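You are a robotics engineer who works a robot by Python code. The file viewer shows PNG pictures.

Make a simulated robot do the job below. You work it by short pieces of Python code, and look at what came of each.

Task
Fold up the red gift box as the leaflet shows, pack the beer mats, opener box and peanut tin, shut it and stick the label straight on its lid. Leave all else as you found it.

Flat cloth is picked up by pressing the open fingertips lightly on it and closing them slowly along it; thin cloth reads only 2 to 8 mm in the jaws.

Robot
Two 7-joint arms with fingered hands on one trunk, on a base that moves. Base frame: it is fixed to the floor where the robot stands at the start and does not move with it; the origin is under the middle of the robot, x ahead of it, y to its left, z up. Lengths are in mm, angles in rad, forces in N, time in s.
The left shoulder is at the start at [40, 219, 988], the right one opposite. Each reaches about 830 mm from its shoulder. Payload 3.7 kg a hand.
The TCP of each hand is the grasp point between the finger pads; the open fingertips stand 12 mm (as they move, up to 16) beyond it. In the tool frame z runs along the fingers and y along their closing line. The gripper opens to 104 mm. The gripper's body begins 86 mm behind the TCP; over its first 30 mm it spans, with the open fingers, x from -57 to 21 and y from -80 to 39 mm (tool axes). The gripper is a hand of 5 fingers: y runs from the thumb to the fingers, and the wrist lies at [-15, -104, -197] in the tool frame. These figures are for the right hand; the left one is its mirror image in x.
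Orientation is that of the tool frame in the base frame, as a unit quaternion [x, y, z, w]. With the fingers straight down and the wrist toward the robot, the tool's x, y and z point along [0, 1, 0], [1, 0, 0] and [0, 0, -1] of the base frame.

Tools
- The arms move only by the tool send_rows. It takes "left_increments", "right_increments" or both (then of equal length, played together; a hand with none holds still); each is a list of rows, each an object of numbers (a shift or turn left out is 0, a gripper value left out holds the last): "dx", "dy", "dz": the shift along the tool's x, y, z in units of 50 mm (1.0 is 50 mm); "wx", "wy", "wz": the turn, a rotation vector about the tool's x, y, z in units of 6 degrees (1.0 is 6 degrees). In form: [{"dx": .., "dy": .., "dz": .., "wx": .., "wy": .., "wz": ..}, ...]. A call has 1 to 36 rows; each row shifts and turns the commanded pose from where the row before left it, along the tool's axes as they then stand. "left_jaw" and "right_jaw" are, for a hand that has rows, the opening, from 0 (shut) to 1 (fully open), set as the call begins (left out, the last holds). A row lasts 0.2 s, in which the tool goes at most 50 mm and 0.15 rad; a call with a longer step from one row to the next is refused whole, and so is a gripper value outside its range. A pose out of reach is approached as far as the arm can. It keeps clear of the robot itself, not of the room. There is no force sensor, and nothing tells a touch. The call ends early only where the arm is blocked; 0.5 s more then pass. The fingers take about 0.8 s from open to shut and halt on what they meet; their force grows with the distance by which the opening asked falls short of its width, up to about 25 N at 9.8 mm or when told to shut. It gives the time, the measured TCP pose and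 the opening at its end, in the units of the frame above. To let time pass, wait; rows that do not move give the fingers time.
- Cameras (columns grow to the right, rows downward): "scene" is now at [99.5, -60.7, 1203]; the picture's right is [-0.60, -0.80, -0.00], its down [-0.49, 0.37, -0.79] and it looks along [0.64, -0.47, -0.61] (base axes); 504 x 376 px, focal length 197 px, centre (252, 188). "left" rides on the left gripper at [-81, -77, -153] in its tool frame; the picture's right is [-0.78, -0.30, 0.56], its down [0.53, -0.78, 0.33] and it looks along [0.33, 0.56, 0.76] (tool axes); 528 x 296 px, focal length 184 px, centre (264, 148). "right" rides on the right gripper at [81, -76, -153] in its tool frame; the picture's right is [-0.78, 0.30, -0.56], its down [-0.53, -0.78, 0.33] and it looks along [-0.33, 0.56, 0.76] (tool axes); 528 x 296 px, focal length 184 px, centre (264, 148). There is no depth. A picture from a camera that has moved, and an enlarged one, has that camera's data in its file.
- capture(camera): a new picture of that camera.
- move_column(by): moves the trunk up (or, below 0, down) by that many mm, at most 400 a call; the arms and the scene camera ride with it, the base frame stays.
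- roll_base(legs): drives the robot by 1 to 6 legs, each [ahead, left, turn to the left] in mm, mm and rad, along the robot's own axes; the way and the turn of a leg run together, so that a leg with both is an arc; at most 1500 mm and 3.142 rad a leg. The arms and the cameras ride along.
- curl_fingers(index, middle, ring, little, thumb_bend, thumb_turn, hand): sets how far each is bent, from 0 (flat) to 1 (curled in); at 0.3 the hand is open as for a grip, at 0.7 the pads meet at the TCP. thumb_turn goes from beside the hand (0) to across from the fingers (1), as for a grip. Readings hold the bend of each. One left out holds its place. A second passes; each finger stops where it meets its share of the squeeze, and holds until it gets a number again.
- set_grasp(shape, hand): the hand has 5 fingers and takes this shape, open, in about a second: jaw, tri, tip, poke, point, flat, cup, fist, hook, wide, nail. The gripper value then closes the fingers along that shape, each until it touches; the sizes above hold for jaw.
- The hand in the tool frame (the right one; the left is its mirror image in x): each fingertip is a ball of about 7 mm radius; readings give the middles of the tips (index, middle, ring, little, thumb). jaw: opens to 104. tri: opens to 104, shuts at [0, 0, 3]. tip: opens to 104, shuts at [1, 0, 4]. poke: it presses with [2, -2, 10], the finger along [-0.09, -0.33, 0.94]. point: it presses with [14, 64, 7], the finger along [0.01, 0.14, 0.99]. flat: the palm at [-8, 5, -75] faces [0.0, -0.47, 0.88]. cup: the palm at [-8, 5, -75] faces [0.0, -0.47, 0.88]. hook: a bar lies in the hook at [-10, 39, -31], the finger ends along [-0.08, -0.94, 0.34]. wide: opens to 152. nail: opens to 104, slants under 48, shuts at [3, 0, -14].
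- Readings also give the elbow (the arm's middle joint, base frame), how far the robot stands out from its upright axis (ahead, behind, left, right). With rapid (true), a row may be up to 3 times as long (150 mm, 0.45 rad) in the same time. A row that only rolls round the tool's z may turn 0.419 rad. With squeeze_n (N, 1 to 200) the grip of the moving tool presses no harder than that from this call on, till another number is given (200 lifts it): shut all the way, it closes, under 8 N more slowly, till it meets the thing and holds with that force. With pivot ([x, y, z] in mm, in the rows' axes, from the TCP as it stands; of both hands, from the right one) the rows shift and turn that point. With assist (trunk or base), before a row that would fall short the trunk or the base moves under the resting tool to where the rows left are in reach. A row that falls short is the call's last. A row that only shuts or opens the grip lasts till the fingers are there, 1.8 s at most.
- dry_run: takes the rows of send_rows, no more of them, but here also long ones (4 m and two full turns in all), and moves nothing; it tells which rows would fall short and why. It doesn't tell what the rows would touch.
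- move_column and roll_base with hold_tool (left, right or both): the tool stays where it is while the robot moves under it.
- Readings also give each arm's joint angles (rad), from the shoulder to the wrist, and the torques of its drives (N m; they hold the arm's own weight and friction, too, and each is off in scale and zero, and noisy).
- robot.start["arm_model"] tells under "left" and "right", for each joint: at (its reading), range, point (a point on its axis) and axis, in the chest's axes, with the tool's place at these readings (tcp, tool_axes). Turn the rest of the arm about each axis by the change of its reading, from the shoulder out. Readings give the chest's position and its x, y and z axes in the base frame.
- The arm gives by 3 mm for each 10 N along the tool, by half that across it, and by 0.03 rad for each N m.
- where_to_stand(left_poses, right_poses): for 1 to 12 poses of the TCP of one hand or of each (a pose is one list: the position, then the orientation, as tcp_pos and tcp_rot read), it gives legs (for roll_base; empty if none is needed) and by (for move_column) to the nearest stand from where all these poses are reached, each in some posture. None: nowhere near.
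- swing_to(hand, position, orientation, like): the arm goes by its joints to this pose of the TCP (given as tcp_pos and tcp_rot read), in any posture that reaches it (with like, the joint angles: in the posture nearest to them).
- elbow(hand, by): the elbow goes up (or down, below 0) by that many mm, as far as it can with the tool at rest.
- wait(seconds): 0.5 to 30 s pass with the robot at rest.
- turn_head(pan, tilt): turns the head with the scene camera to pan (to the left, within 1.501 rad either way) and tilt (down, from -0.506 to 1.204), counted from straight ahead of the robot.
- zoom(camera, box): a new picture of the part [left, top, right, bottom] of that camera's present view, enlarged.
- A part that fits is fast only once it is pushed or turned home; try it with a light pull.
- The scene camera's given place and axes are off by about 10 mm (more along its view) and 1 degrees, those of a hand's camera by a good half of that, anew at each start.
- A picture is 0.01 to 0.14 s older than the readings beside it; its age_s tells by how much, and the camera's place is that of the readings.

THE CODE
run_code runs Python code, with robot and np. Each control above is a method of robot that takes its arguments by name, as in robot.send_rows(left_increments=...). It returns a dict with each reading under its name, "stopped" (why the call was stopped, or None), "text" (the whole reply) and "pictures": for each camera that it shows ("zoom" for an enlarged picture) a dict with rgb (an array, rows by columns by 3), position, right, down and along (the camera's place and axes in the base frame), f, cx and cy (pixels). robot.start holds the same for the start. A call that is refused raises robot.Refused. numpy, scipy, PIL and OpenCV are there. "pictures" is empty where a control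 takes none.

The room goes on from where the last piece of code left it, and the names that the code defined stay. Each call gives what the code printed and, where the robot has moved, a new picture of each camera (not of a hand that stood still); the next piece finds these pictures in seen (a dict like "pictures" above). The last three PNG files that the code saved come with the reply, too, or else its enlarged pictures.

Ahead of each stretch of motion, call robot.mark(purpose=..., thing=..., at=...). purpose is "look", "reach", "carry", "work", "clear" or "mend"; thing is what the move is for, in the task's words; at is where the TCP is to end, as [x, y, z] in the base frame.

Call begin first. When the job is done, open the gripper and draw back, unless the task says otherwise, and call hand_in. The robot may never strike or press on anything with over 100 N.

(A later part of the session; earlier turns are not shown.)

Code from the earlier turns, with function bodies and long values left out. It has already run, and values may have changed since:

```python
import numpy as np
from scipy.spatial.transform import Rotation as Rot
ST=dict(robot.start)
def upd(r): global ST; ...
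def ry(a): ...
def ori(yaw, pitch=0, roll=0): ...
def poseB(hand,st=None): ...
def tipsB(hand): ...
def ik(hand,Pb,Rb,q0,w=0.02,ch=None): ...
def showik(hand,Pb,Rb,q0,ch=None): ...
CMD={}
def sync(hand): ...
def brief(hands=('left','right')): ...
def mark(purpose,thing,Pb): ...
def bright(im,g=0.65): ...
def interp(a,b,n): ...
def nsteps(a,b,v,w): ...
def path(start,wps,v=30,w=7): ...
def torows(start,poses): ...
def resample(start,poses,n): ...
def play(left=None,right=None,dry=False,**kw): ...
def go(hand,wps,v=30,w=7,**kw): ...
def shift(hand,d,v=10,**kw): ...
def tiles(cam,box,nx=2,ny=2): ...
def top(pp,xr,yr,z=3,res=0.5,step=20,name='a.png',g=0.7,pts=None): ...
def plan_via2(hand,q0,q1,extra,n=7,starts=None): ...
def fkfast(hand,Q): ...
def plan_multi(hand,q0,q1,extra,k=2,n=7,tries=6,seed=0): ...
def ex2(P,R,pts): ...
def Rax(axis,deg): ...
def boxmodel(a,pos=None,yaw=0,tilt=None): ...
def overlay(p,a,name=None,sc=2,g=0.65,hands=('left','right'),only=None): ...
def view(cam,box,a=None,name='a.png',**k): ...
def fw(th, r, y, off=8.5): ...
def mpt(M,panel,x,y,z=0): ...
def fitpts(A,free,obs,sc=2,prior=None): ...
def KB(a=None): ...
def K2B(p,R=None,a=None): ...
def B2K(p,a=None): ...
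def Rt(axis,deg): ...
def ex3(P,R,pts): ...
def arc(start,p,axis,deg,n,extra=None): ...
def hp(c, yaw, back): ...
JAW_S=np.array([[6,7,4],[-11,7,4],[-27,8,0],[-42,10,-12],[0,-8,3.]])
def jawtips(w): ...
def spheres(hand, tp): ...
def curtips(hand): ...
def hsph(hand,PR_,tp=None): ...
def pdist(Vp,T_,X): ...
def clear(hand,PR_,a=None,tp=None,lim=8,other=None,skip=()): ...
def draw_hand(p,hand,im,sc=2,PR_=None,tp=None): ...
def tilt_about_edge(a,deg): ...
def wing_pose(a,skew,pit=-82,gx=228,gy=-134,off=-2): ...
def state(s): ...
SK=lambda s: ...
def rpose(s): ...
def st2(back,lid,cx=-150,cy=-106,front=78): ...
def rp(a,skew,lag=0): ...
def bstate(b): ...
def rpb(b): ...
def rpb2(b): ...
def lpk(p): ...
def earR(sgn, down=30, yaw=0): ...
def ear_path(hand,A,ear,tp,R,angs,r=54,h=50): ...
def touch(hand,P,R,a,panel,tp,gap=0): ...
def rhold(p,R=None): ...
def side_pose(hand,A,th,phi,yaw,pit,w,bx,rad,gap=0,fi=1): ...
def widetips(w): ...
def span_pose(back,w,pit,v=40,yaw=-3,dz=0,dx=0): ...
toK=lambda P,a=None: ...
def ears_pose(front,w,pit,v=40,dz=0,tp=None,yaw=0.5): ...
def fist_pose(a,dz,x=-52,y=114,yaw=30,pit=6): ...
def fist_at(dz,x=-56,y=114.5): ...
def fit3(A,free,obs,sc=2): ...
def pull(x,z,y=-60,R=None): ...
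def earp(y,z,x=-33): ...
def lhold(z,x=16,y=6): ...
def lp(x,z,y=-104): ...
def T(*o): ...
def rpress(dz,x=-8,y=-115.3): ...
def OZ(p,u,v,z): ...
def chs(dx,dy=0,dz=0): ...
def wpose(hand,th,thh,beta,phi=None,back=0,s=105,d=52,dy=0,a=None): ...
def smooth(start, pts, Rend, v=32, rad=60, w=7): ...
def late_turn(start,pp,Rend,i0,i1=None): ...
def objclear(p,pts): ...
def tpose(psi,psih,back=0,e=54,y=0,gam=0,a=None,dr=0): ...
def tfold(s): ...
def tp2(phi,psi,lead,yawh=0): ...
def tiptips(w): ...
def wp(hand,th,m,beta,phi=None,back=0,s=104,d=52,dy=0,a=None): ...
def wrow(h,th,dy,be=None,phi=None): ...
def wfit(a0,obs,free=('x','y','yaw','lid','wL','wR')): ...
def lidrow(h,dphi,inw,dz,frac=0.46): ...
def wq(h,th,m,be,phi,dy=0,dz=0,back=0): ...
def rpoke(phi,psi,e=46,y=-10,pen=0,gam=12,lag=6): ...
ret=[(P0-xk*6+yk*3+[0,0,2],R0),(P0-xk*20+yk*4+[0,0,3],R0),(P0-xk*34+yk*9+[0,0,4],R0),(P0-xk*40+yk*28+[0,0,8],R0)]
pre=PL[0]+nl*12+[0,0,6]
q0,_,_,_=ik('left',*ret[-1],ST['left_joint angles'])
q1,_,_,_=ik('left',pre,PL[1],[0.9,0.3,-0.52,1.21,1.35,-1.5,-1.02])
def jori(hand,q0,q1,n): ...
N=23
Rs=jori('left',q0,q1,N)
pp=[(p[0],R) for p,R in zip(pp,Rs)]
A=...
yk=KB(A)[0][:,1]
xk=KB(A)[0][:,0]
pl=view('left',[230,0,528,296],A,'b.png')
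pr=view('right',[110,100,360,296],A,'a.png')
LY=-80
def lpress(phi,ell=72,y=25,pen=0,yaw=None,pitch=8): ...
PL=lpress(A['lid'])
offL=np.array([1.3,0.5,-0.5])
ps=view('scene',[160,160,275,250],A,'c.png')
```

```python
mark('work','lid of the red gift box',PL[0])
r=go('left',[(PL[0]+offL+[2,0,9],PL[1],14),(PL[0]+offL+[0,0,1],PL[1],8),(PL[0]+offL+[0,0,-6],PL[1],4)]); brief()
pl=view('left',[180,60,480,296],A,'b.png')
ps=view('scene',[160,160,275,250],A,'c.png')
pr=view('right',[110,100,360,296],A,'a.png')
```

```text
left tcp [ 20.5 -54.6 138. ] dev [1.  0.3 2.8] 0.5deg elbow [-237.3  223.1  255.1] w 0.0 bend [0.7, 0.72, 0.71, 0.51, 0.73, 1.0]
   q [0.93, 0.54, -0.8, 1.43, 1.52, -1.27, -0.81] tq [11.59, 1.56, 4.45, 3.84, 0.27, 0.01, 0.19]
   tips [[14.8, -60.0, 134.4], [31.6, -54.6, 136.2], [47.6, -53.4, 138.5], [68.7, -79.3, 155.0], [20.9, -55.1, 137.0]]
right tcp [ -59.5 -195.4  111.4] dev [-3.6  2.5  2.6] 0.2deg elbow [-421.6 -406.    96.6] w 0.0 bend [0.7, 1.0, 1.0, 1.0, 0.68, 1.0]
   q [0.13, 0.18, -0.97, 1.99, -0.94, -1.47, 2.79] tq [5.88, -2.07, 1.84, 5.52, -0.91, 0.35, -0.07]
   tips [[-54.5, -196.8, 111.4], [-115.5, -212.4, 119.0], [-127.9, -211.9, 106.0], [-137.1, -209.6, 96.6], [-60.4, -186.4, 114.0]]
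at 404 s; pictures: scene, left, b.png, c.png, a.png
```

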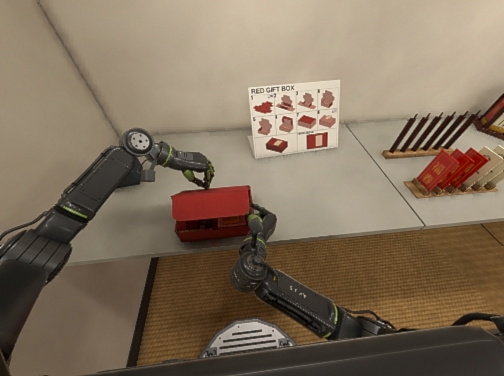

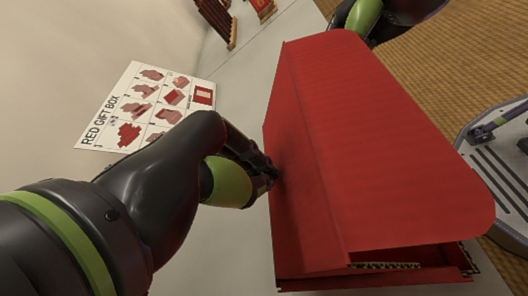

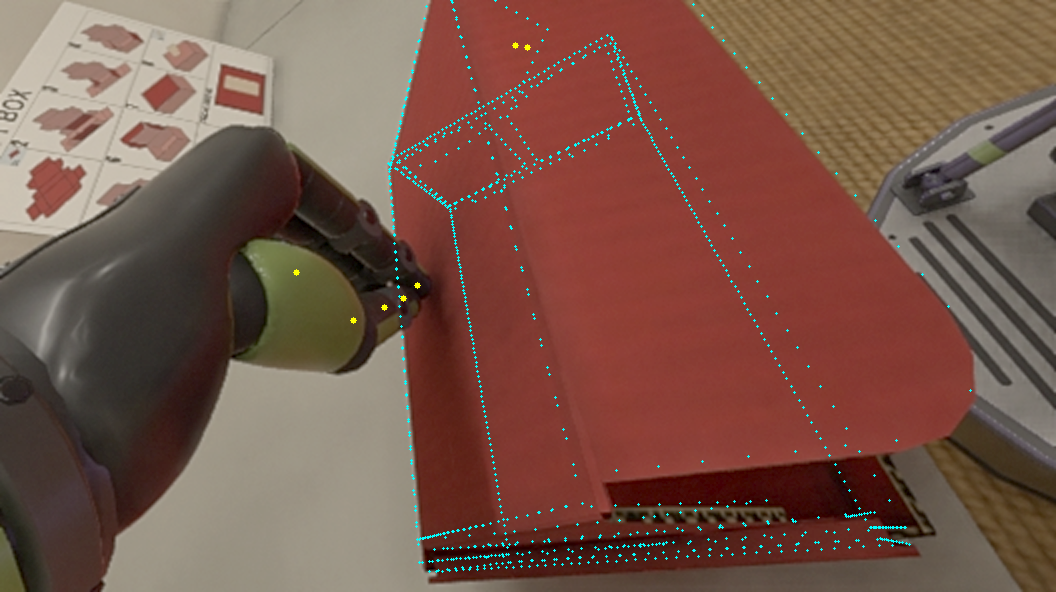

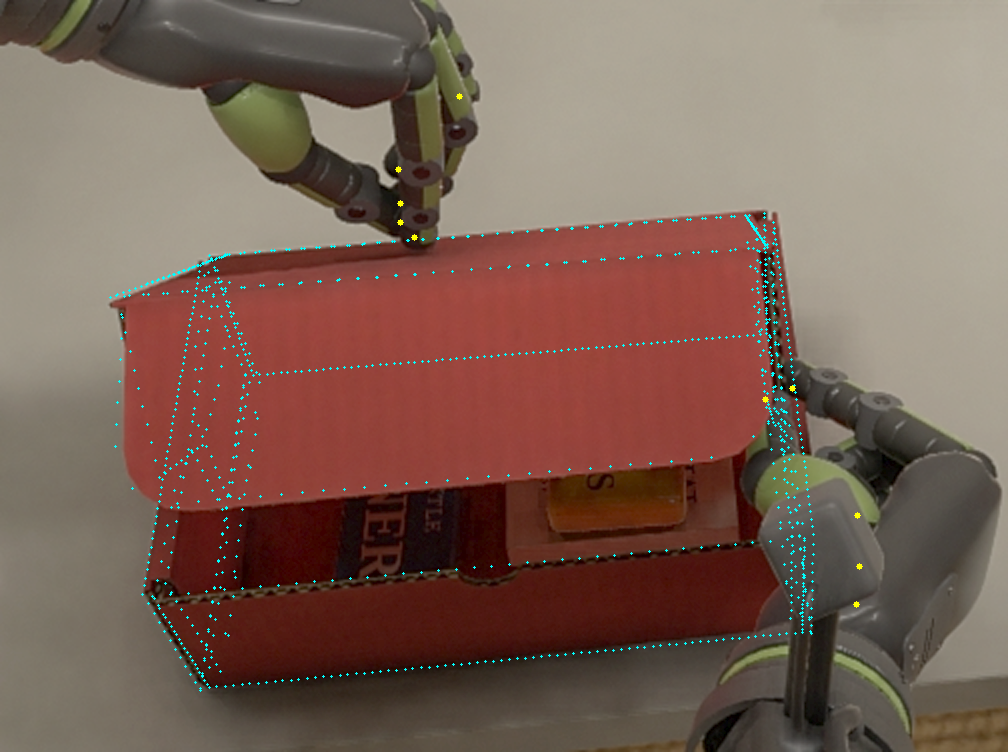

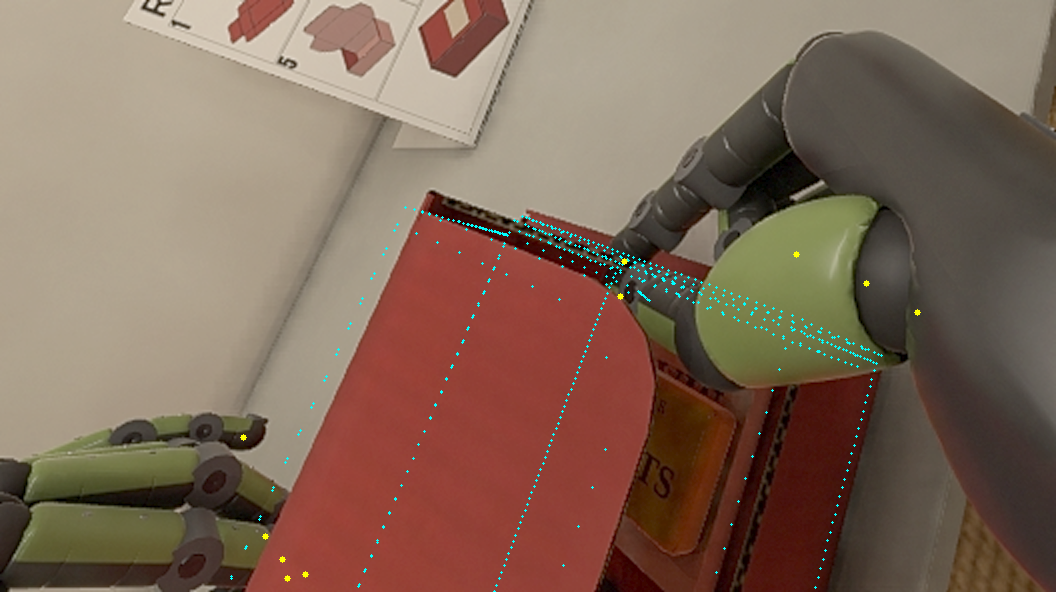

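```python
A['lid']=51.3
mark('clear','right wing of the red gift box lid',CMD['right'][0]-xk*38)
r=play(right=[CMD['right']],right_jaw=0.13); brief()
P0,R0=CMD['right']
ret=[(P0-xk*7+[0,0,3],R0),(P0-xk*21-yk*1+[0,0,5],R0),(P0-xk*36-yk*5+[0,0,6],R0),(P0-xk*48-yk*18+[0,0,10],R0)]
dev=poseB('right')[0]-P0
print([clear('right',(p[0]+dev,p[1]),A,lim=9) for p in ret])
ps=view('scene',[160,160,275,250],A,'c.png'); pr=view('right',[110,100,360,296],A,'a.png')
```

```text
left tcp [ 19.1 -53.9 136.8] dev [-0.4  1.   1.6] 0.3deg elbow [-232.4  222.2  252.9] w 0.0 bend [0.7, 0.72, 0.71, 0.54, 0.73, 1.0]
   q [0.93, 0.54, -0.8, 1.43, 1.52, -1.27, -0.81] tq [11.78, 2.16, 4.92, 4.03, 0.37, 0.15, 0.19]
   tips [[13.4, -59.3, 133.2], [30.2, -53.9, 134.9], [46.2, -52.8, 137.2], [67.0, -74.1, 152.9], [19.5, -54.4, 135.8]]
right tcp [ -57.5 -195.7  109.9] dev [-1.6  2.3  1.1] 0.3deg elbow [-420.3 -409.    96.9] w 16.6 bend [0.64, 0.95, 0.96, 0.97, 0.64, 1.0]
   q [0.13, 0.19, -0.97, 1.99, -0.94, -1.47, 2.79] tq [5.52, -2.17, 1.46, 5.6, -0.92, 0.35, -0.06]
   tips [[-49.8, -207.4, 105.3], [-106.7, -208.7, 116.0], [-118.4, -205.3, 102.3], [-128.1, -205.8, 94.0], [-60.5, -180.9, 113.6]]
[{'wR:thumb_tip': -1, 'wR:thumb': 2, 'sR:little': 8, 'sR:ring': 6, 'tR:ring': 6}, {'wR:thumb_tip': 3}, {}, {}]
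at 406 s; pictures: scene, right, c.png, a.png
```

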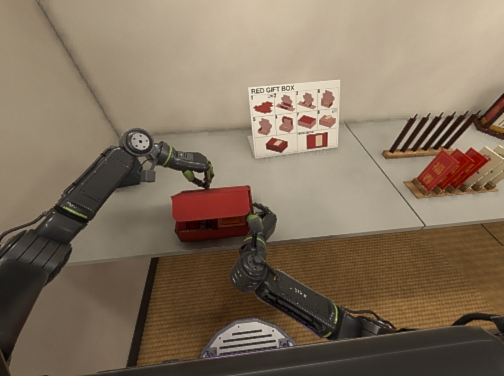

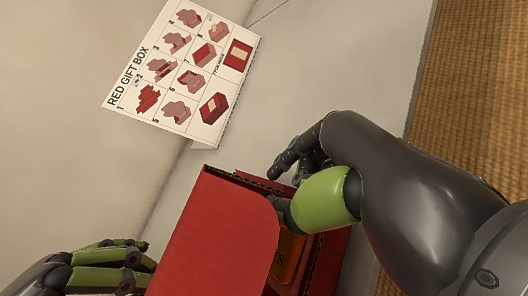

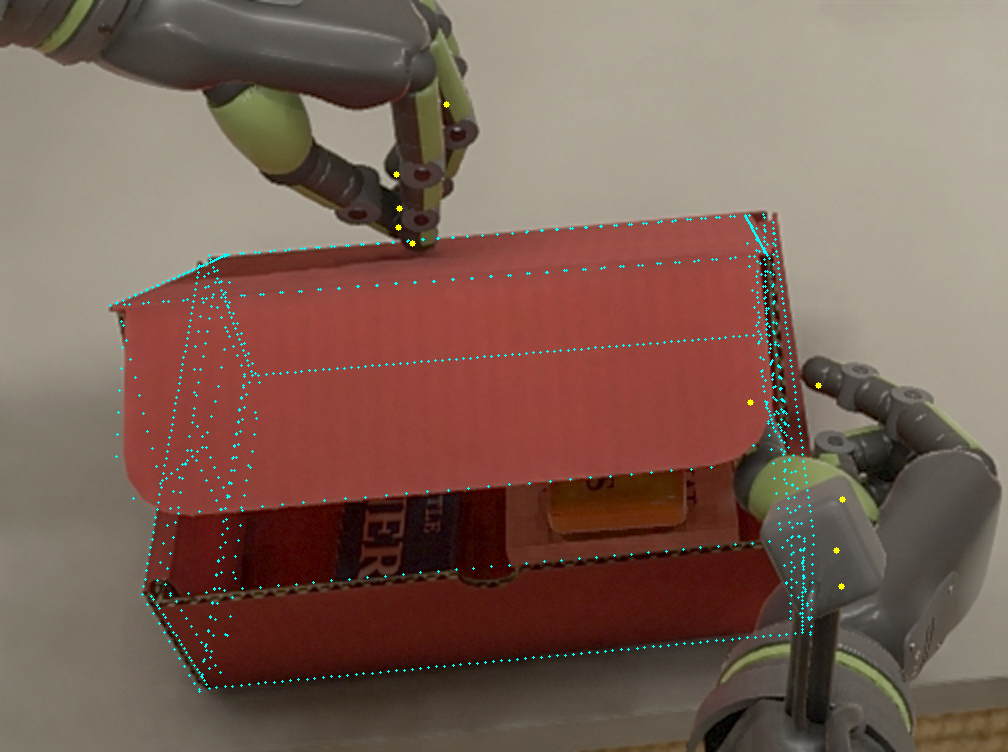

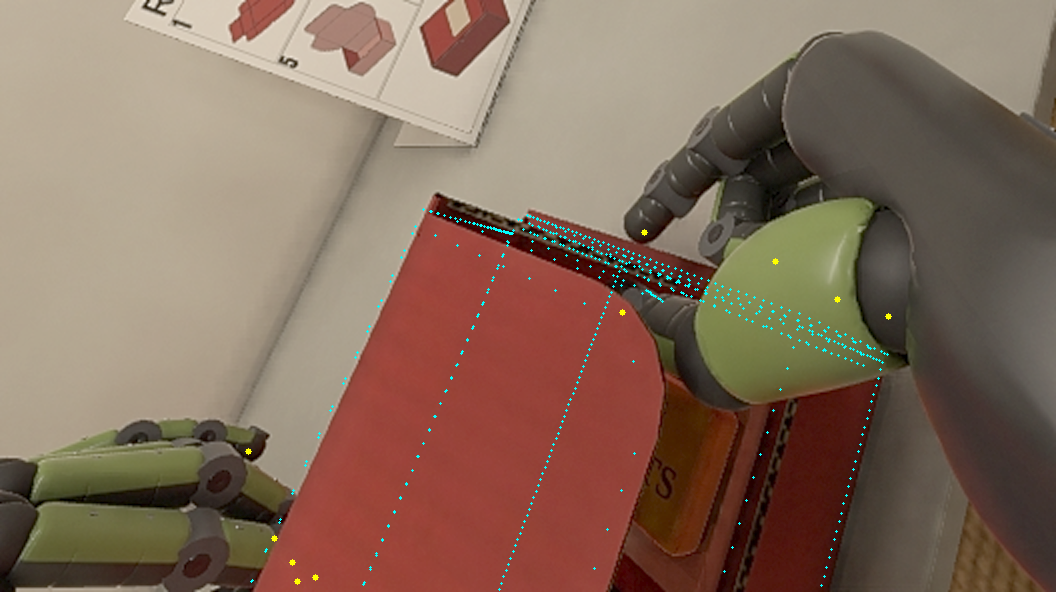

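```python
A['lid']=52
ret=[(P0-xk*7+yk*2+[0,0,3],R0),(P0-xk*21+yk*1+[0,0,5],R0),(P0-xk*36-yk*3+[0,0,6],R0),(P0-xk*52-yk*12+[0,0,10],R0)]
JS=np.array([[6.3,4,5.2],[-10.7,2.7,3.7],[-26.9,3.7,0],[-42,10,-12],[0,-6,4.4]])
def rpoke(phi,psi,pitch,e=42,y=30,pen=0,gam=8):
    M=boxmodel(dict(A,lid=phi,tuck=psi)); n=-M['tuck'][1][0][:,2]
    R=ori(A['yaw'],pitch)@ry(gam)
    balls=JS@R.T; b=balls[[0,4]].mean(0); low=(balls@n).min()
    return mpt(M,'tuck',302+e,y)+n*(8.5-pen+b@n-low)-b,R
plan=[(52,64,38),(54,74,43),(55,84,48),(57,94,53),(58,104,58),(63,104,62),(67,104,64),(71,104,64)]
qR=[0.61,0.0,-0.99,2.07,-0.24,-1.86,1.12]
for phi,psi,pt in plan:
    a=dict(A,lid=phi,tuck=psi); PR=rpoke(phi,psi,pt); SL=hsph('left',lpress(phi,ell=68))[0]
    print(phi,psi,PR[0].round(),'tip',toK(mpt(boxmodel(a),'tuck',373,0)).round(),{k:v for k,v in clear('right',PR,a,tp=JS,lim=14,other=SL).items() if not k.startswith('tuck')},end=' '); qR=showik('right',*PR,qR)
r=play(right=ret); brief()
ps=view('scene',[160,160,275,250],A,'c.png'); pr=view('right',[60,60,360,296],A,'a.png')
```

```text
52 64 [-94. -54. 179.] tip [-95.   0. 155.] {} right [0.61, 0.06, -1.36, 2.06, -0.64, -1.67, 1.23] err 0.0 0.0 elbow [-286.  -363.   150.8] wrist [-296.1  -93.8  267. ]
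54 74 [-95. -54. 166.] tip [-92.   0. 138.] {} right [0.59, 0.09, -1.43, 2.02, -0.76, -1.62, 1.31] err 0.0 0.0 elbow [-291.8 -373.1  147. ] wrist [-304.1  -93.7  235.8]
55 84 [-94. -54. 156.] tip [-85.   0. 125.] {} right [0.59, 0.12, -1.49, 1.96, -0.87, -1.58, 1.39] err 0.0 0.0 elbow [-294.7 -380.1  145.4] wrist [-307.5  -93.7  207.7]
57 94 [-92. -54. 145.] tip [-76.   0. 112.] {} right [0.58, 0.13, -1.55, 1.89, -0.98, -1.55, 1.48] err 0.0 0.0 elbow [-297.4 -384.9  144. ] wrist [-309.5  -93.7  177.8]
58 104 [-88. -54. 137.] tip [-66.   0. 104.] {} right [0.58, 0.14, -1.59, 1.82, -1.08, -1.53, 1.57] err 0.0 0.0 elbow [-297.7 -386.8  144. ] wrist [-307.4  -93.7  151.2]
63 104 [-92. -54. 124.] tip [-67.  -0.  91.] {'lid:middle': 14} right [0.57, 0.14, -1.64, 1.75, -1.17, -1.54, 1.65] err 0.0 0.0 elbow [-302.1 -386.3  141.2] wrist [-312.1  -93.6  122.8]
67 104 [-95. -54. 114.] tip [-67.   0.  80.] {'lid:middle': 13, 'lid:ring': 13} right [0.56, 0.13, -1.66, 1.69, -1.23, -1.55, 1.7] err 0.0 0.0 elbow [-305.4 -384.8  139. ] wrist [-314.6  -93.6  104.5]
71 104 [-96. -54. 103.] tip [-67.  -0.  70.] {'front:thumb_tip': 6, 'front:thumb': 6, 'lid:index': 14, 'lid:middle': 10, 'lid:ring': 12} right [0.55, 0.13, -1.67, 1.66, -1.24, -1.55, 1.73] err 0.0 0.0 elbow [-308.6 -383.7  136.9] wrist [-316.4  -93.6   93.8]
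left tcp [ 18.7 -53.9 136.3] dev [-0.8  1.1  1.1] 0.3deg elbow [-237.4  225.4  254.6] w 0.0 bend [0.7, 0.72, 0.71, 0.59, 0.73, 1.0]
   q [0.93, 0.54, -0.8, 1.43, 1.52, -1.27, -0.81] tq [12.39, 1.75, 4.65, 3.97, 0.4, 0.16, 0.17]
   tips [[12.9, -59.2, 132.7], [29.7, -53.9, 134.4], [45.8, -52.7, 136.7], [63.4, -68.3, 151.7], [19.1, -54.4, 135.3]]
right tcp [-108.9 -208.3  120.7] dev [-0.9  1.1  1.9] 0.1deg elbow [-455.3 -428.6   99.6] w 16.4 bend [0.64, 0.93, 0.95, 0.96, 0.64, 1.0]
   q [0.03, 0.26, -1.04, 2.14, -1.02, -1.54, 2.79] tq [4.17, -2.44, 1.18, 5.36, -1.0, 0.41, -0.02]
   tips [[-101.2, -220.1, 116.1], [-155.9, -220.8, 125.9], [-169.8, -218.0, 113.3], [-179.3, -216.9, 104.9], [-110.4, -192.7, 123.6]]
at 407 s; pictures: scene, right, c.png, a.png
```

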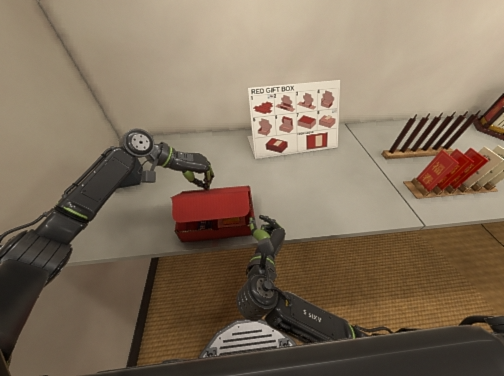

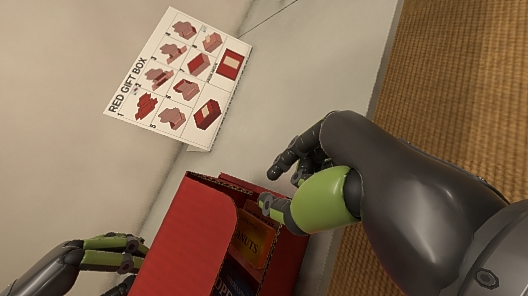

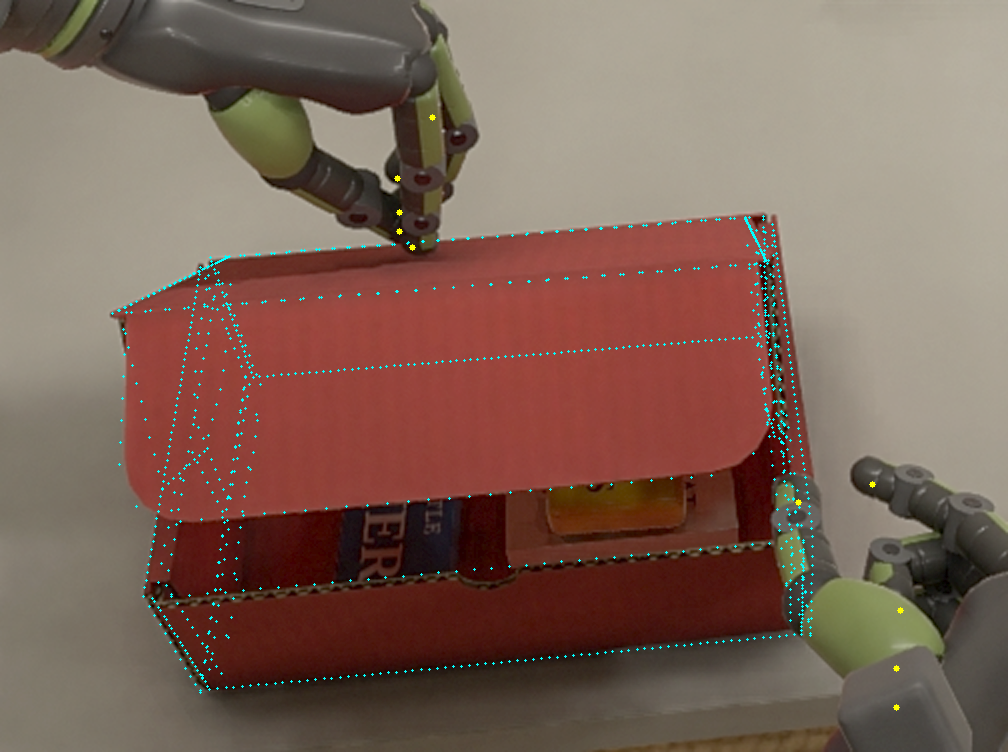

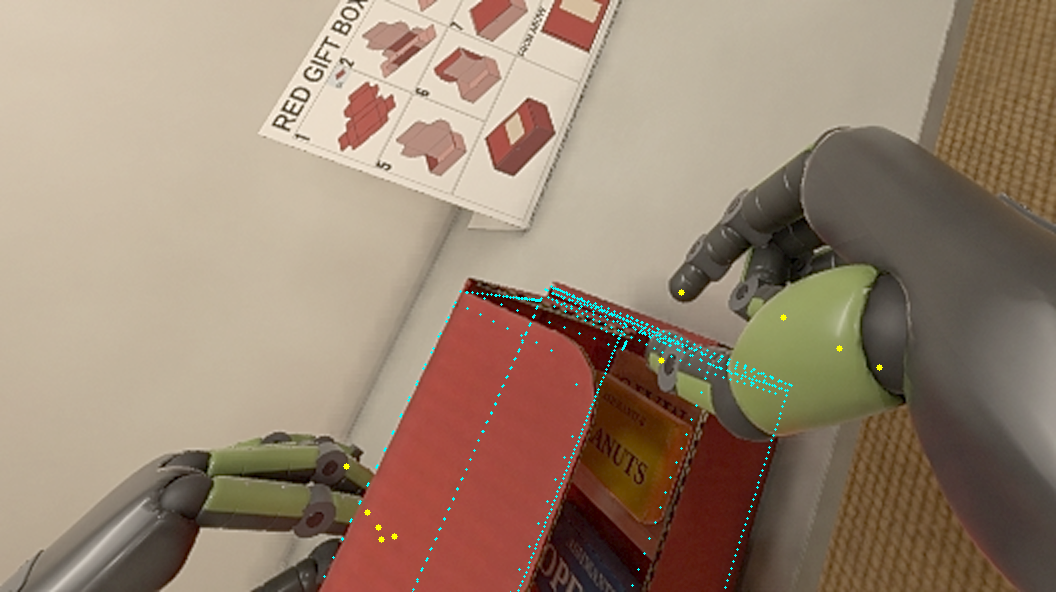

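```python
A['lid']=52.3
print([clear('right',poseB('right'),A,tp=jawtips(w),lim=16) for w in (30,60,104)])
PR=rpoke(52.3,64,38); nt=-boxmodel(A)['tuck'][1][0][:,2]; preR=PR[0]+nt*10
q0,_,_,_=ik('right',*CMD['right'],ST['right_joint angles']); q1,_,_,_=ik('right',preR,PR[1],[0.61,0.06,-1.36,2.06,-0.64,-1.67,1.23])
N=13; Rs=jori('right',q0,q1,N); Rs[-1]=PR[1]
pp=resample(CMD['right'],smooth(CMD['right'],[(-150,-195,150),(-140,-110,205),preR+nt*18,preR],PR[1],v=20,rad=35),N); pp=[(p[0],R) for p,R in zip(pp,Rs)]
SL=hsph('left',poseB('left'))[0]
print(max(np.degrees(Rot.from_matrix(a_[1].T@b_[1]).magnitude()) for a_,b_ in zip([CMD['right']]+pp,pp)))
print([(i,clear('right',p,A,tp=jawtips(max(0,104-i*18)),lim=14,other=SL)) for i,p in enumerate(pp)])
play(right=pp,dry=True)
```

```text
[{}, {}, {'tuck:thumb_tip': 13, 'tuck:thumb': 15}]
turn 95.61010033510996
7.750149744867474
[(0, {}), (1, {}), (2, {}), (3, {}), (4, {'tuck:middle_tip': 12}), (5, {}), (6, {}), (7, {}), (8, {}), (9, {}), (10, {}), (11, {}), (12, {'tuck:ring_tip': 14, 'tuck:thumb_tip': 9, 'tuck:middle_tip': 12})]
every row is in reach
right fingertips at the last pose, as now bent (base frame): [[502.0, -219.0, 976.0], [455.0, -217.0, 1003.0], [443.0, -232.0, 1007.0], [435.0, -242.0, 1009.0], [480.0, -211.0, 958.0]]
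at 407 s; pictures: scene
```

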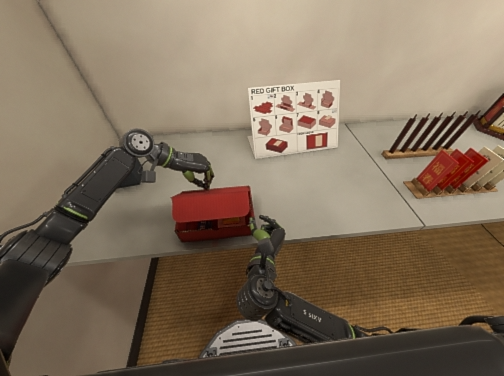

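```python
pp=resample(CMD['right'],smooth(CMD['right'],[(-168,-205,148),(-160,-110,210),preR+nt*20,preR],PR[1],v=20,rad=35),N); pp=[(p[0],R) for p,R in zip(pp,Rs)]
chk=[min(list(clear('right',p,A,tp=jawtips(w),lim=30).values())+[30]) for i,p in enumerate(pp) for w in (max(0,104-i*18),max(0,104-i*9))]; print(chk)
if min(chk)>5:
    mark('reach','tuck flap of the red gift box',PR[0])
    r=upd(robot.set_grasp(shape='jaw',hand='right'))
    r=play(right=pp,right_jaw=0.0,squeeze_n=22); brief(); print(ST['right_fingertips'])
pl=view('left',[230,20,528,296],A,'b.png'); ps=view('scene',[160,160,275,250],A,'c.png'); pr=view('right',[100,100,450,296],A,'a.png')
```

```text
[22, 22, 30, 30, 30, 30, 30, 30, 29, 28, 30, 26, 30, 30, 30, 30, 30, 30, 30, 30, 30, 30, 21, 20, 9, 9]
left tcp [ 19.6 -54.3 136.3] dev [0.1 0.7 1.1] 0.2deg elbow [-233.9  225.1  251.6] w 0.0 bend [0.7, 0.72, 0.71, 0.67, 0.73, 1.0]
   q [0.93, 0.54, -0.8, 1.43, 1.52, -1.27, -0.81] tq [12.02, 1.59, 5.05, 4.1, 0.33, 0.18, 0.23]
   tips [[13.8, -59.7, 132.7], [30.6, -54.3, 134.4], [46.7, -53.2, 136.7], [63.6, -58.0, 151.5], [19.9, -54.8, 135.3]]
right tcp [-164.7 -189.   158. ] dev [ -66.3 -135.5  -29.5] 67.6deg elbow [-446.1 -445.9  104.1] w 61.3 bend [0.45, 0.44, 0.44, 0.41, 0.49, 1.0]
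   q [0.05, 0.32, -1.2, 2.38, -1.04, -1.66, 2.24] tq [3.55, -0.96, 1.26, 4.9, -0.9, 0.56, -0.02]
   tips [[-137.4, -218.8, 164.8], [-144.7, -224.8, 149.7], [-152.5, -232.7, 138.2], [-166.7, -248.0, 131.8], [-181.3, -159.5, 154.1]]
[[6.5, 40.2, 4.5], [-11.3, 40.1, 3.6], [-26.7, 41.7, -0.2], [-42.5, 46.4, -14.6], [-0.1, -34.0, 2.2]]
at 411 s; pictures: scene, right, b.png, c.png, a.png
```

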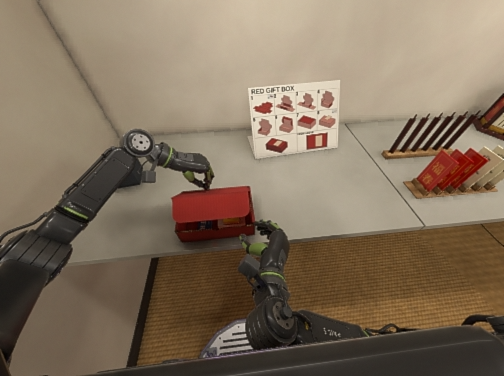

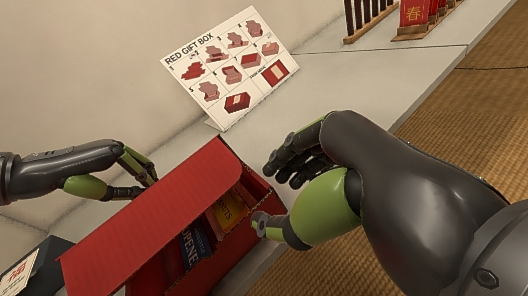

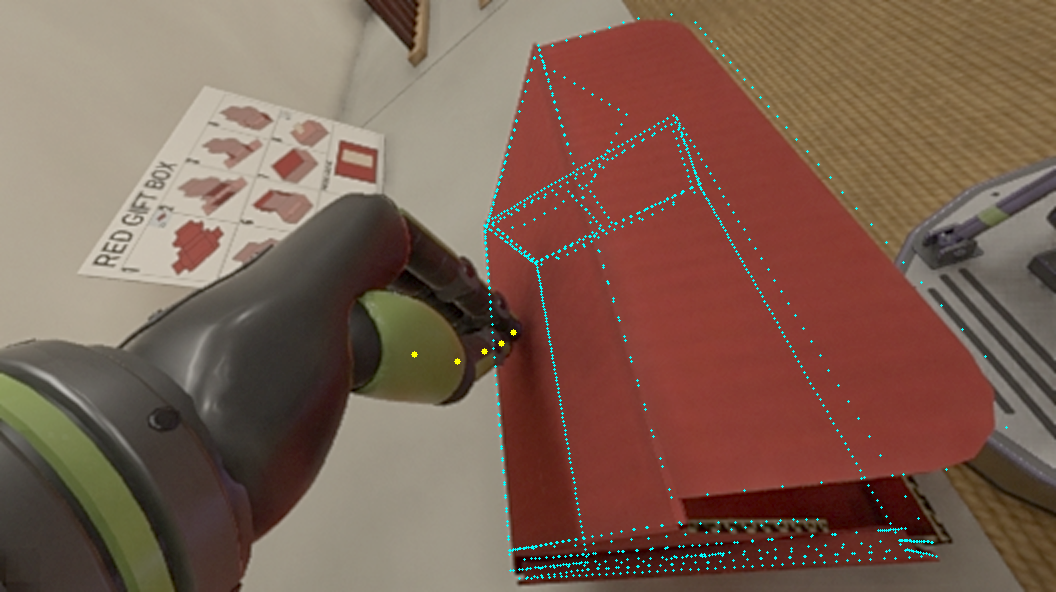

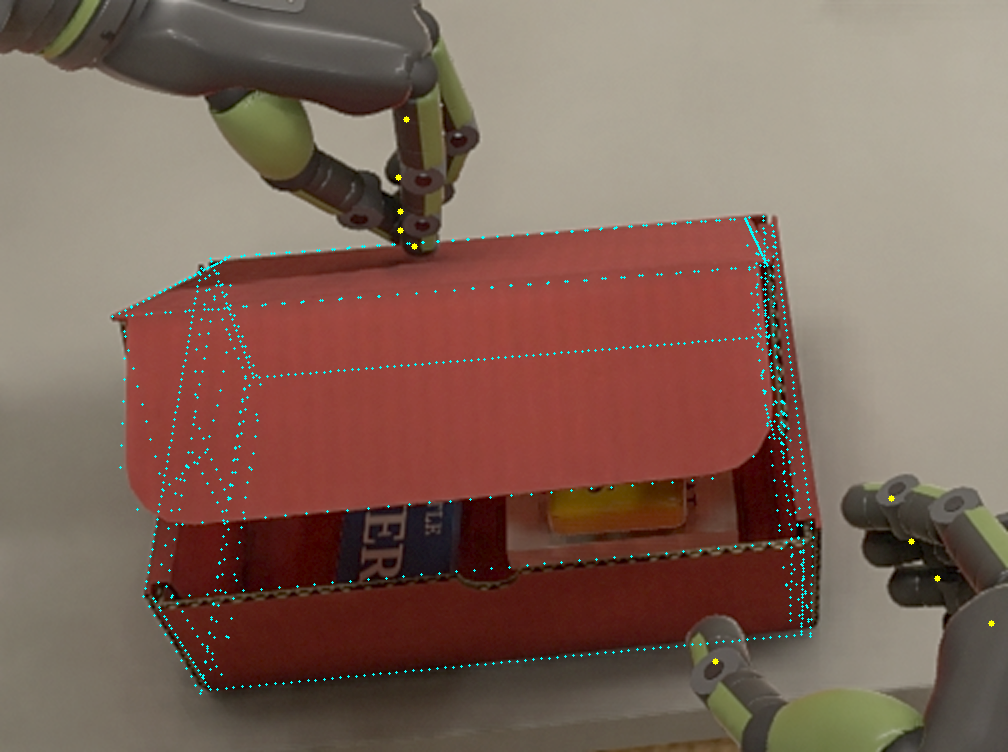

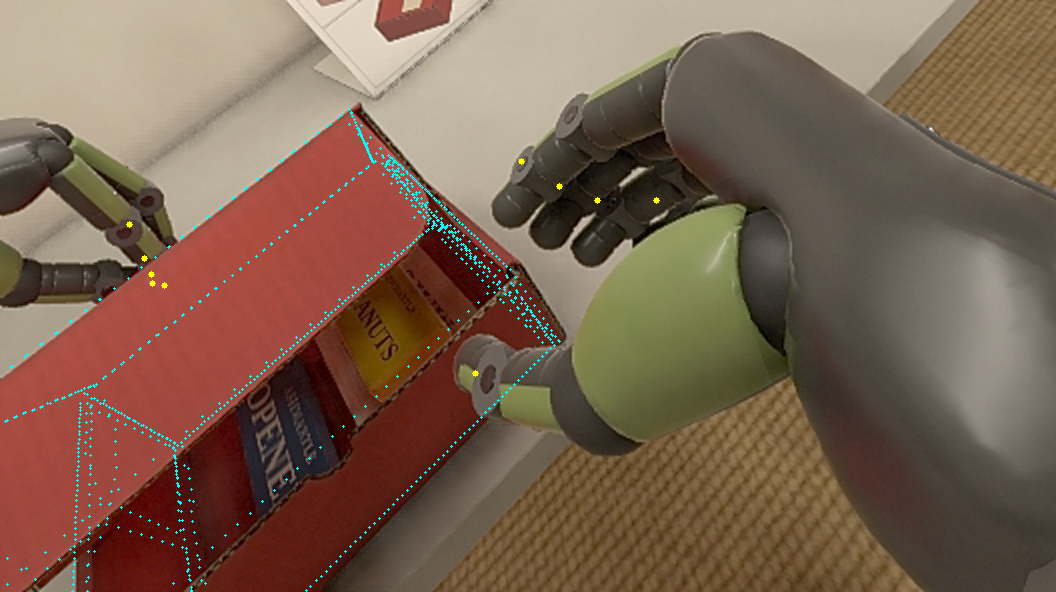

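```python
print(r['text'][:1200])
```

```text
time: 409.1
left_tcp_pos: [600.9, -256.0, 916.3]
left_tcp_rot: [0.994, -0.08, -0.007, 0.07]
left_width: 0.0
left_shape: jaw
left_bend: [0.7, 0.72, 0.71, 0.67, 0.73, 1.0]
left_fingertips: [[-6.6, 3.7, 4.2], [10.9, 1.7, 2.1], [26.9, 3.7, 0.0], [42.7, 13.4, -13.6], [0.3, 0.4, 1.1]]
left_joint angles: [0.927, 0.539, -0.799, 1.426, 1.517, -1.274, -0.812]
left_joint torques: [12.02, 1.59, 5.05, 4.1, 0.33, 0.18, 0.23]
left_elbow: [454.3, 91.6, 1031.6]
right_tcp_pos: [382.4, -322.1, 938.0]
right_tcp_rot: [0.853, 0.119, 0.508, -0.023]
right_width: 61.3
right_shape: jaw
right_bend: [0.45, 0.44, 0.44, 0.41, 0.49, 1.0]
right_fingertips: [[6.5, 40.2, 4.5], [-11.3, 40.1, 3.6], [-26.7, 41.7, -0.2], [-42.5, 46.4, -14.6], [-0.1, -34.0, 2.2]]
right_joint angles: [0.054, 0.321, -1.203, 2.377, -1.037, -1.655, 2.238]
right_joint torques: [3.55, -0.96, 1.26, 4.9, -0.9, 0.56, -0.02]
right_elbow: [31.8, -471.3, 884.1]
right hand out of reach, approached as far as the arm can: row 4 (row 4: the arm would meet the robot's body; short by 5.0 mm and 0.035 rad)
right joints allow a turn about the tool's z of: [0.175, -4.712]
trunk travel left (down, up): [-426.0, 45.0]
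robot x, y, heading: [68.7, -166.4, -0.34
at 411 s; pictures: none, as the robot has not moved
```

```python
sync('right'); A['tuck']=64.5
q0,_,_,_=ik('right',*CMD['right'],ST['right_joint angles'])
N=10; Rs=jori('right',q0,q1,N); Rs[-1]=PR[1]
pp=resample(CMD['right'],smooth(CMD['right'],[(-135,-175,200),preR+nt*16+[0,-25,0],preR],PR[1],v=20,rad=35),N); pp=[(p[0],R) for p,R in zip(pp,Rs)]
print(max(np.degrees(Rot.from_matrix(a_[1].T@b_[1]).magnitude()) for a_,b_ in zip([CMD['right']]+pp,pp)))
print([min(list(clear('right',p,A,tp=jawtips(w),lim=30).values())+[30]) for i,p in enumerate(pp) for w in (0,max(0,60-i*15))])
play(right=pp+[rpoke(*x,pen=5) for x in plan],dry=True)
```

```text
turn 67.90198379863786
6.988455163664008
[30, 30, 30, 28, 27, 25, 25, 24, 26, 26, 26, 26, 25, 25, 23, 23, 16, 16, 11, 11]
every row is in reach
right fingertips at the last pose, as now bent (base frame): [[504.0, -215.0, 882.0], [500.0, -232.0, 881.0], [494.0, -247.0, 883.0], [480.0, -261.0, 888.0], [493.0, -218.0, 862.0]]
at 412 s; pictures: scene, right
```

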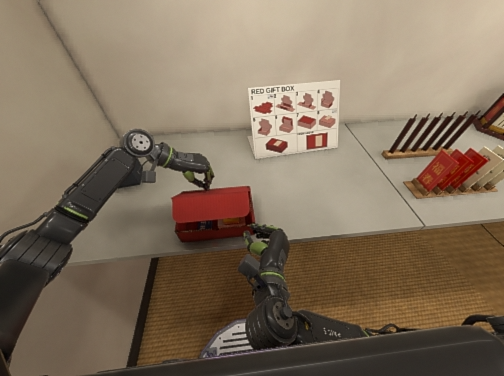

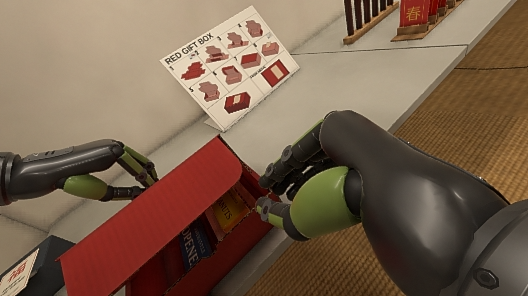

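```python
r=play(right=pp); brief(); print(ST['right_fingertips'])
pl=view('left',[230,20,528,296],A,'b.png'); ps=view('scene',[160,160,275,250],A,'c.png'); pr=view('right',[100,100,450,296],A,'a.png')
```

```text
left tcp [ 19.5 -54.1 135.9] dev [0.  0.8 0.7] 0.1deg elbow [-240.   224.3  253.4] w 0.0 bend [0.7, 0.72, 0.71, 0.67, 0.74, 1.0]
   q [0.93, 0.54, -0.8, 1.43, 1.52, -1.27, -0.81] tq [12.13, 2.53, 5.08, 4.16, 0.49, 0.18, 0.15]
   tips [[13.7, -59.5, 132.3], [30.6, -54.2, 134.1], [46.6, -53.0, 136.4], [63.5, -57.8, 151.2], [19.9, -54.6, 134.9]]
right tcp [-96.5 -53.8 185.7] dev [ 2.  -0.2 -1.8] 0.7deg elbow [-285.7 -357.3  149. ] w 0.0 bend [0.7, 0.71, 0.71, 0.71, 0.74, 1.0]
   q [0.61, 0.05, -1.35, 2.07, -0.65, -1.68, 1.21] tq [8.03, -4.33, 3.76, 4.59, -0.86, 0.54, 0.04]
   tips [[-92.2, -46.1, 185.7], [-92.6, -65.1, 183.5], [-91.7, -80.8, 185.5], [-96.8, -97.4, 193.5], [-96.7, -54.6, 185.2]]
[[7.3, 3.3, 3.6], [-11.7, 1.7, 2.6], [-27.2, 3.7, -0.4], [-42.4, 4.8, -12.0], [-0.8, -0.5, 0.1]]
at 415 s; pictures: scene, right, b.png, c.png, a.png
```

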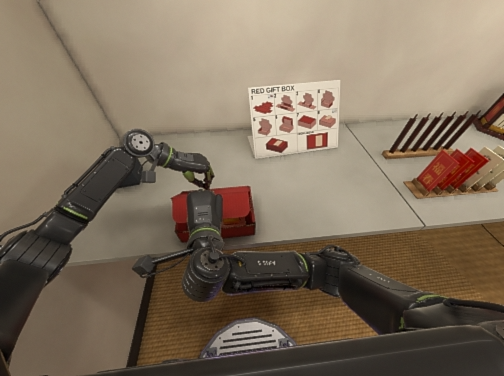

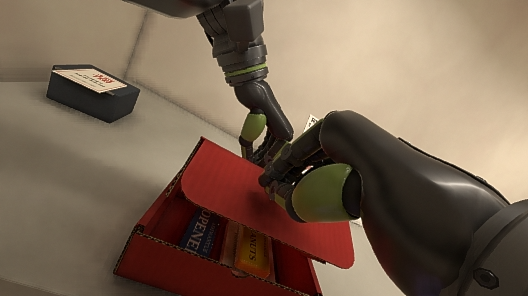

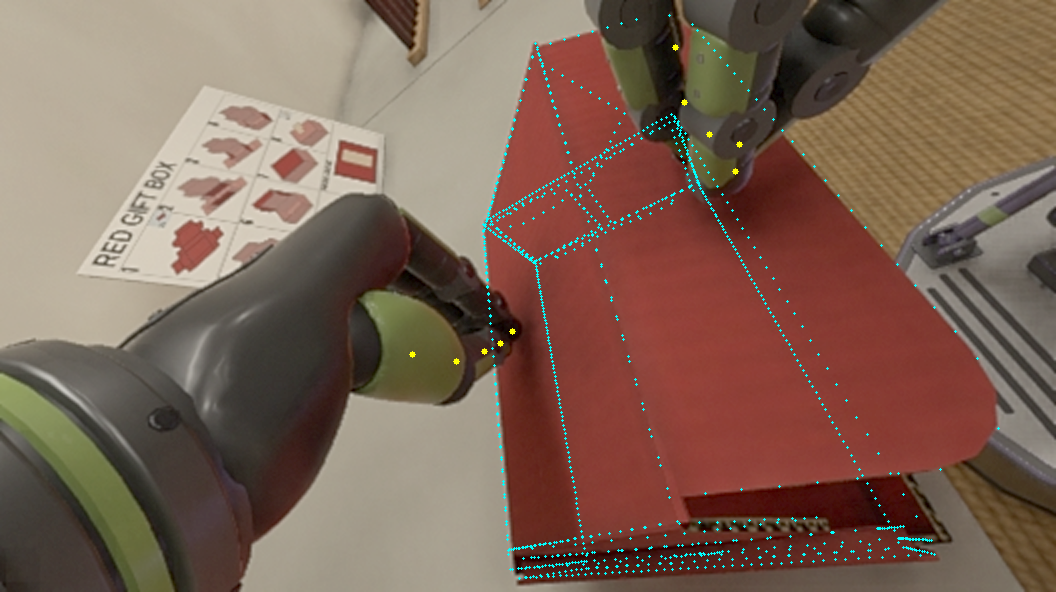

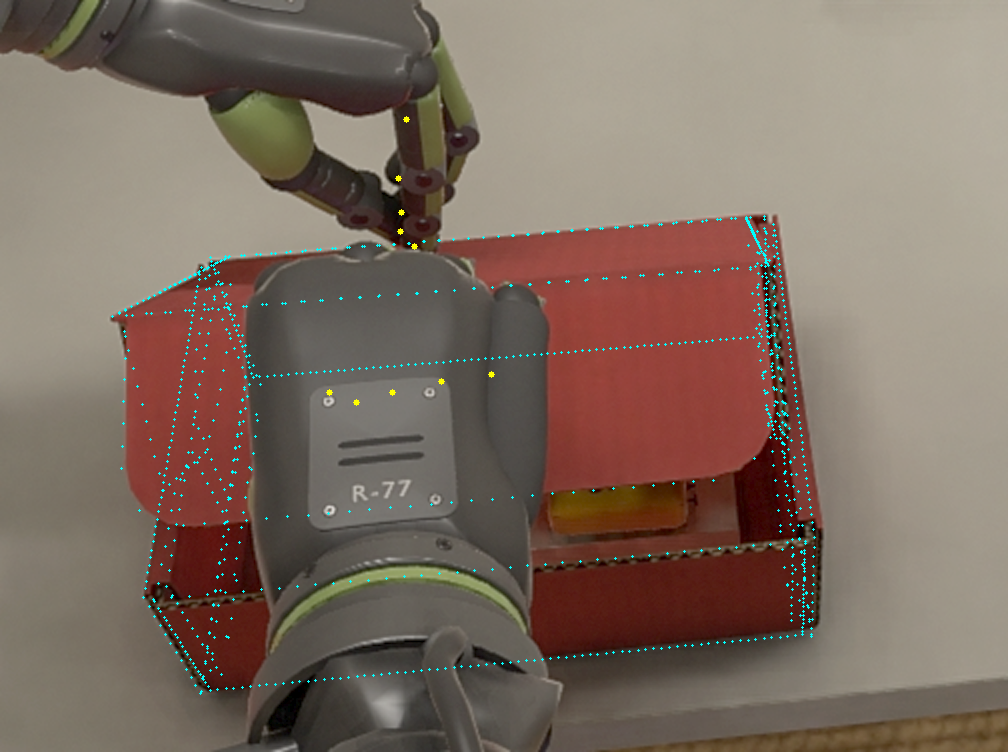

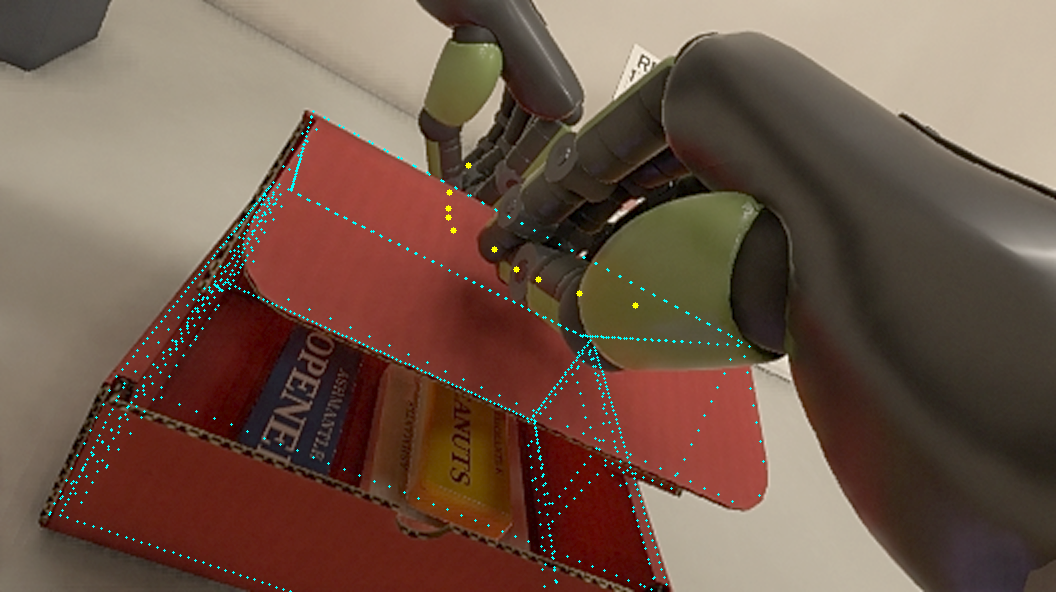

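```python
JS=np.array(ST['right_fingertips']); offR=np.array([-2,0,1.5])
LS0=(CMD['left'][0].copy(),CMD['left'][1].copy()); LB0=tipsB('left')[0].copy(); PH0=A['lid']; A0=dict(A)
def lrow(phi,pen,shift=(0,0,0)):
    M=boxmodel(dict(A0,lid=phi)); Hg=mpt(M,'lid',153,0); n=-M['lid'][1][0][:,2]
    b=Hg+Rax(-KB(A0)[0][:,1],phi-PH0)@(LB0-Hg); return LS0[0]+(b-LB0)-n*pen+np.array(shift),LS0[1]
def rrow(phi,psi,pt,pen,e=45): 
    P,R=rpoke(phi,psi,pt,e=e,pen=pen); return P+offR,R
S1=[(52.3,65,38,0,0),(53.5,74,43,2,1),(55,84,48,3.5,2),(56.5,93,53,5,3),(58,101,58,6,3)]
mark('work','tuck flap of the red gift box',rrow(71,102,64,6)[0])
r=play(left=[lrow(x[0],x[4]) for x in S1],right=[rrow(*x[:4]) for x in S1]); brief()
a=dict(A,lid=58,tuck=101)
pl=view('left',[230,20,528,296],a,'b.png'); ps=view('scene',[160,160,275,250],a,'c.png'); pr=view('right',[80,100,430,296],a,'a.png')
```

```text
left tcp [ 12.4 -54.6 127.9] dev [-0.6  0.3  0. ] 0.2deg elbow [-238.8  226.2  250.8] w 0.0 bend [0.7, 0.72, 0.71, 0.67, 0.74, 1.0]
   q [0.9, 0.55, -0.8, 1.45, 1.51, -1.26, -0.81] tq [11.4, 2.44, 4.83, 3.98, 0.48, -0.14, 0.2]
   tips [[6.6, -60.0, 124.3], [23.4, -54.6, 126.0], [39.5, -53.5, 128.3], [56.4, -58.3, 143.1], [12.7, -55.1, 126.9]]
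right tcp [-88.2 -53.  132.6] dev [-0.8  0.4  0.7] 0.5deg elbow [-304.2 -387.7  141. ] w 0.0 bend [0.7, 0.71, 0.71, 0.71, 0.74, 1.0]
   q [0.56, 0.13, -1.58, 1.79, -1.11, -1.51, 1.58] tq [8.17, -3.22, 4.66, 3.09, -0.7, -0.18, 0.0]
   tips [[-84.2, -45.3, 134.1], [-83.8, -64.3, 131.9], [-83.6, -80.0, 133.4], [-91.0, -96.6, 140.0], [-88.2, -53.8, 132.1]]
at 416 s; pictures: scene, right, left, b.png, c.png, a.png
```

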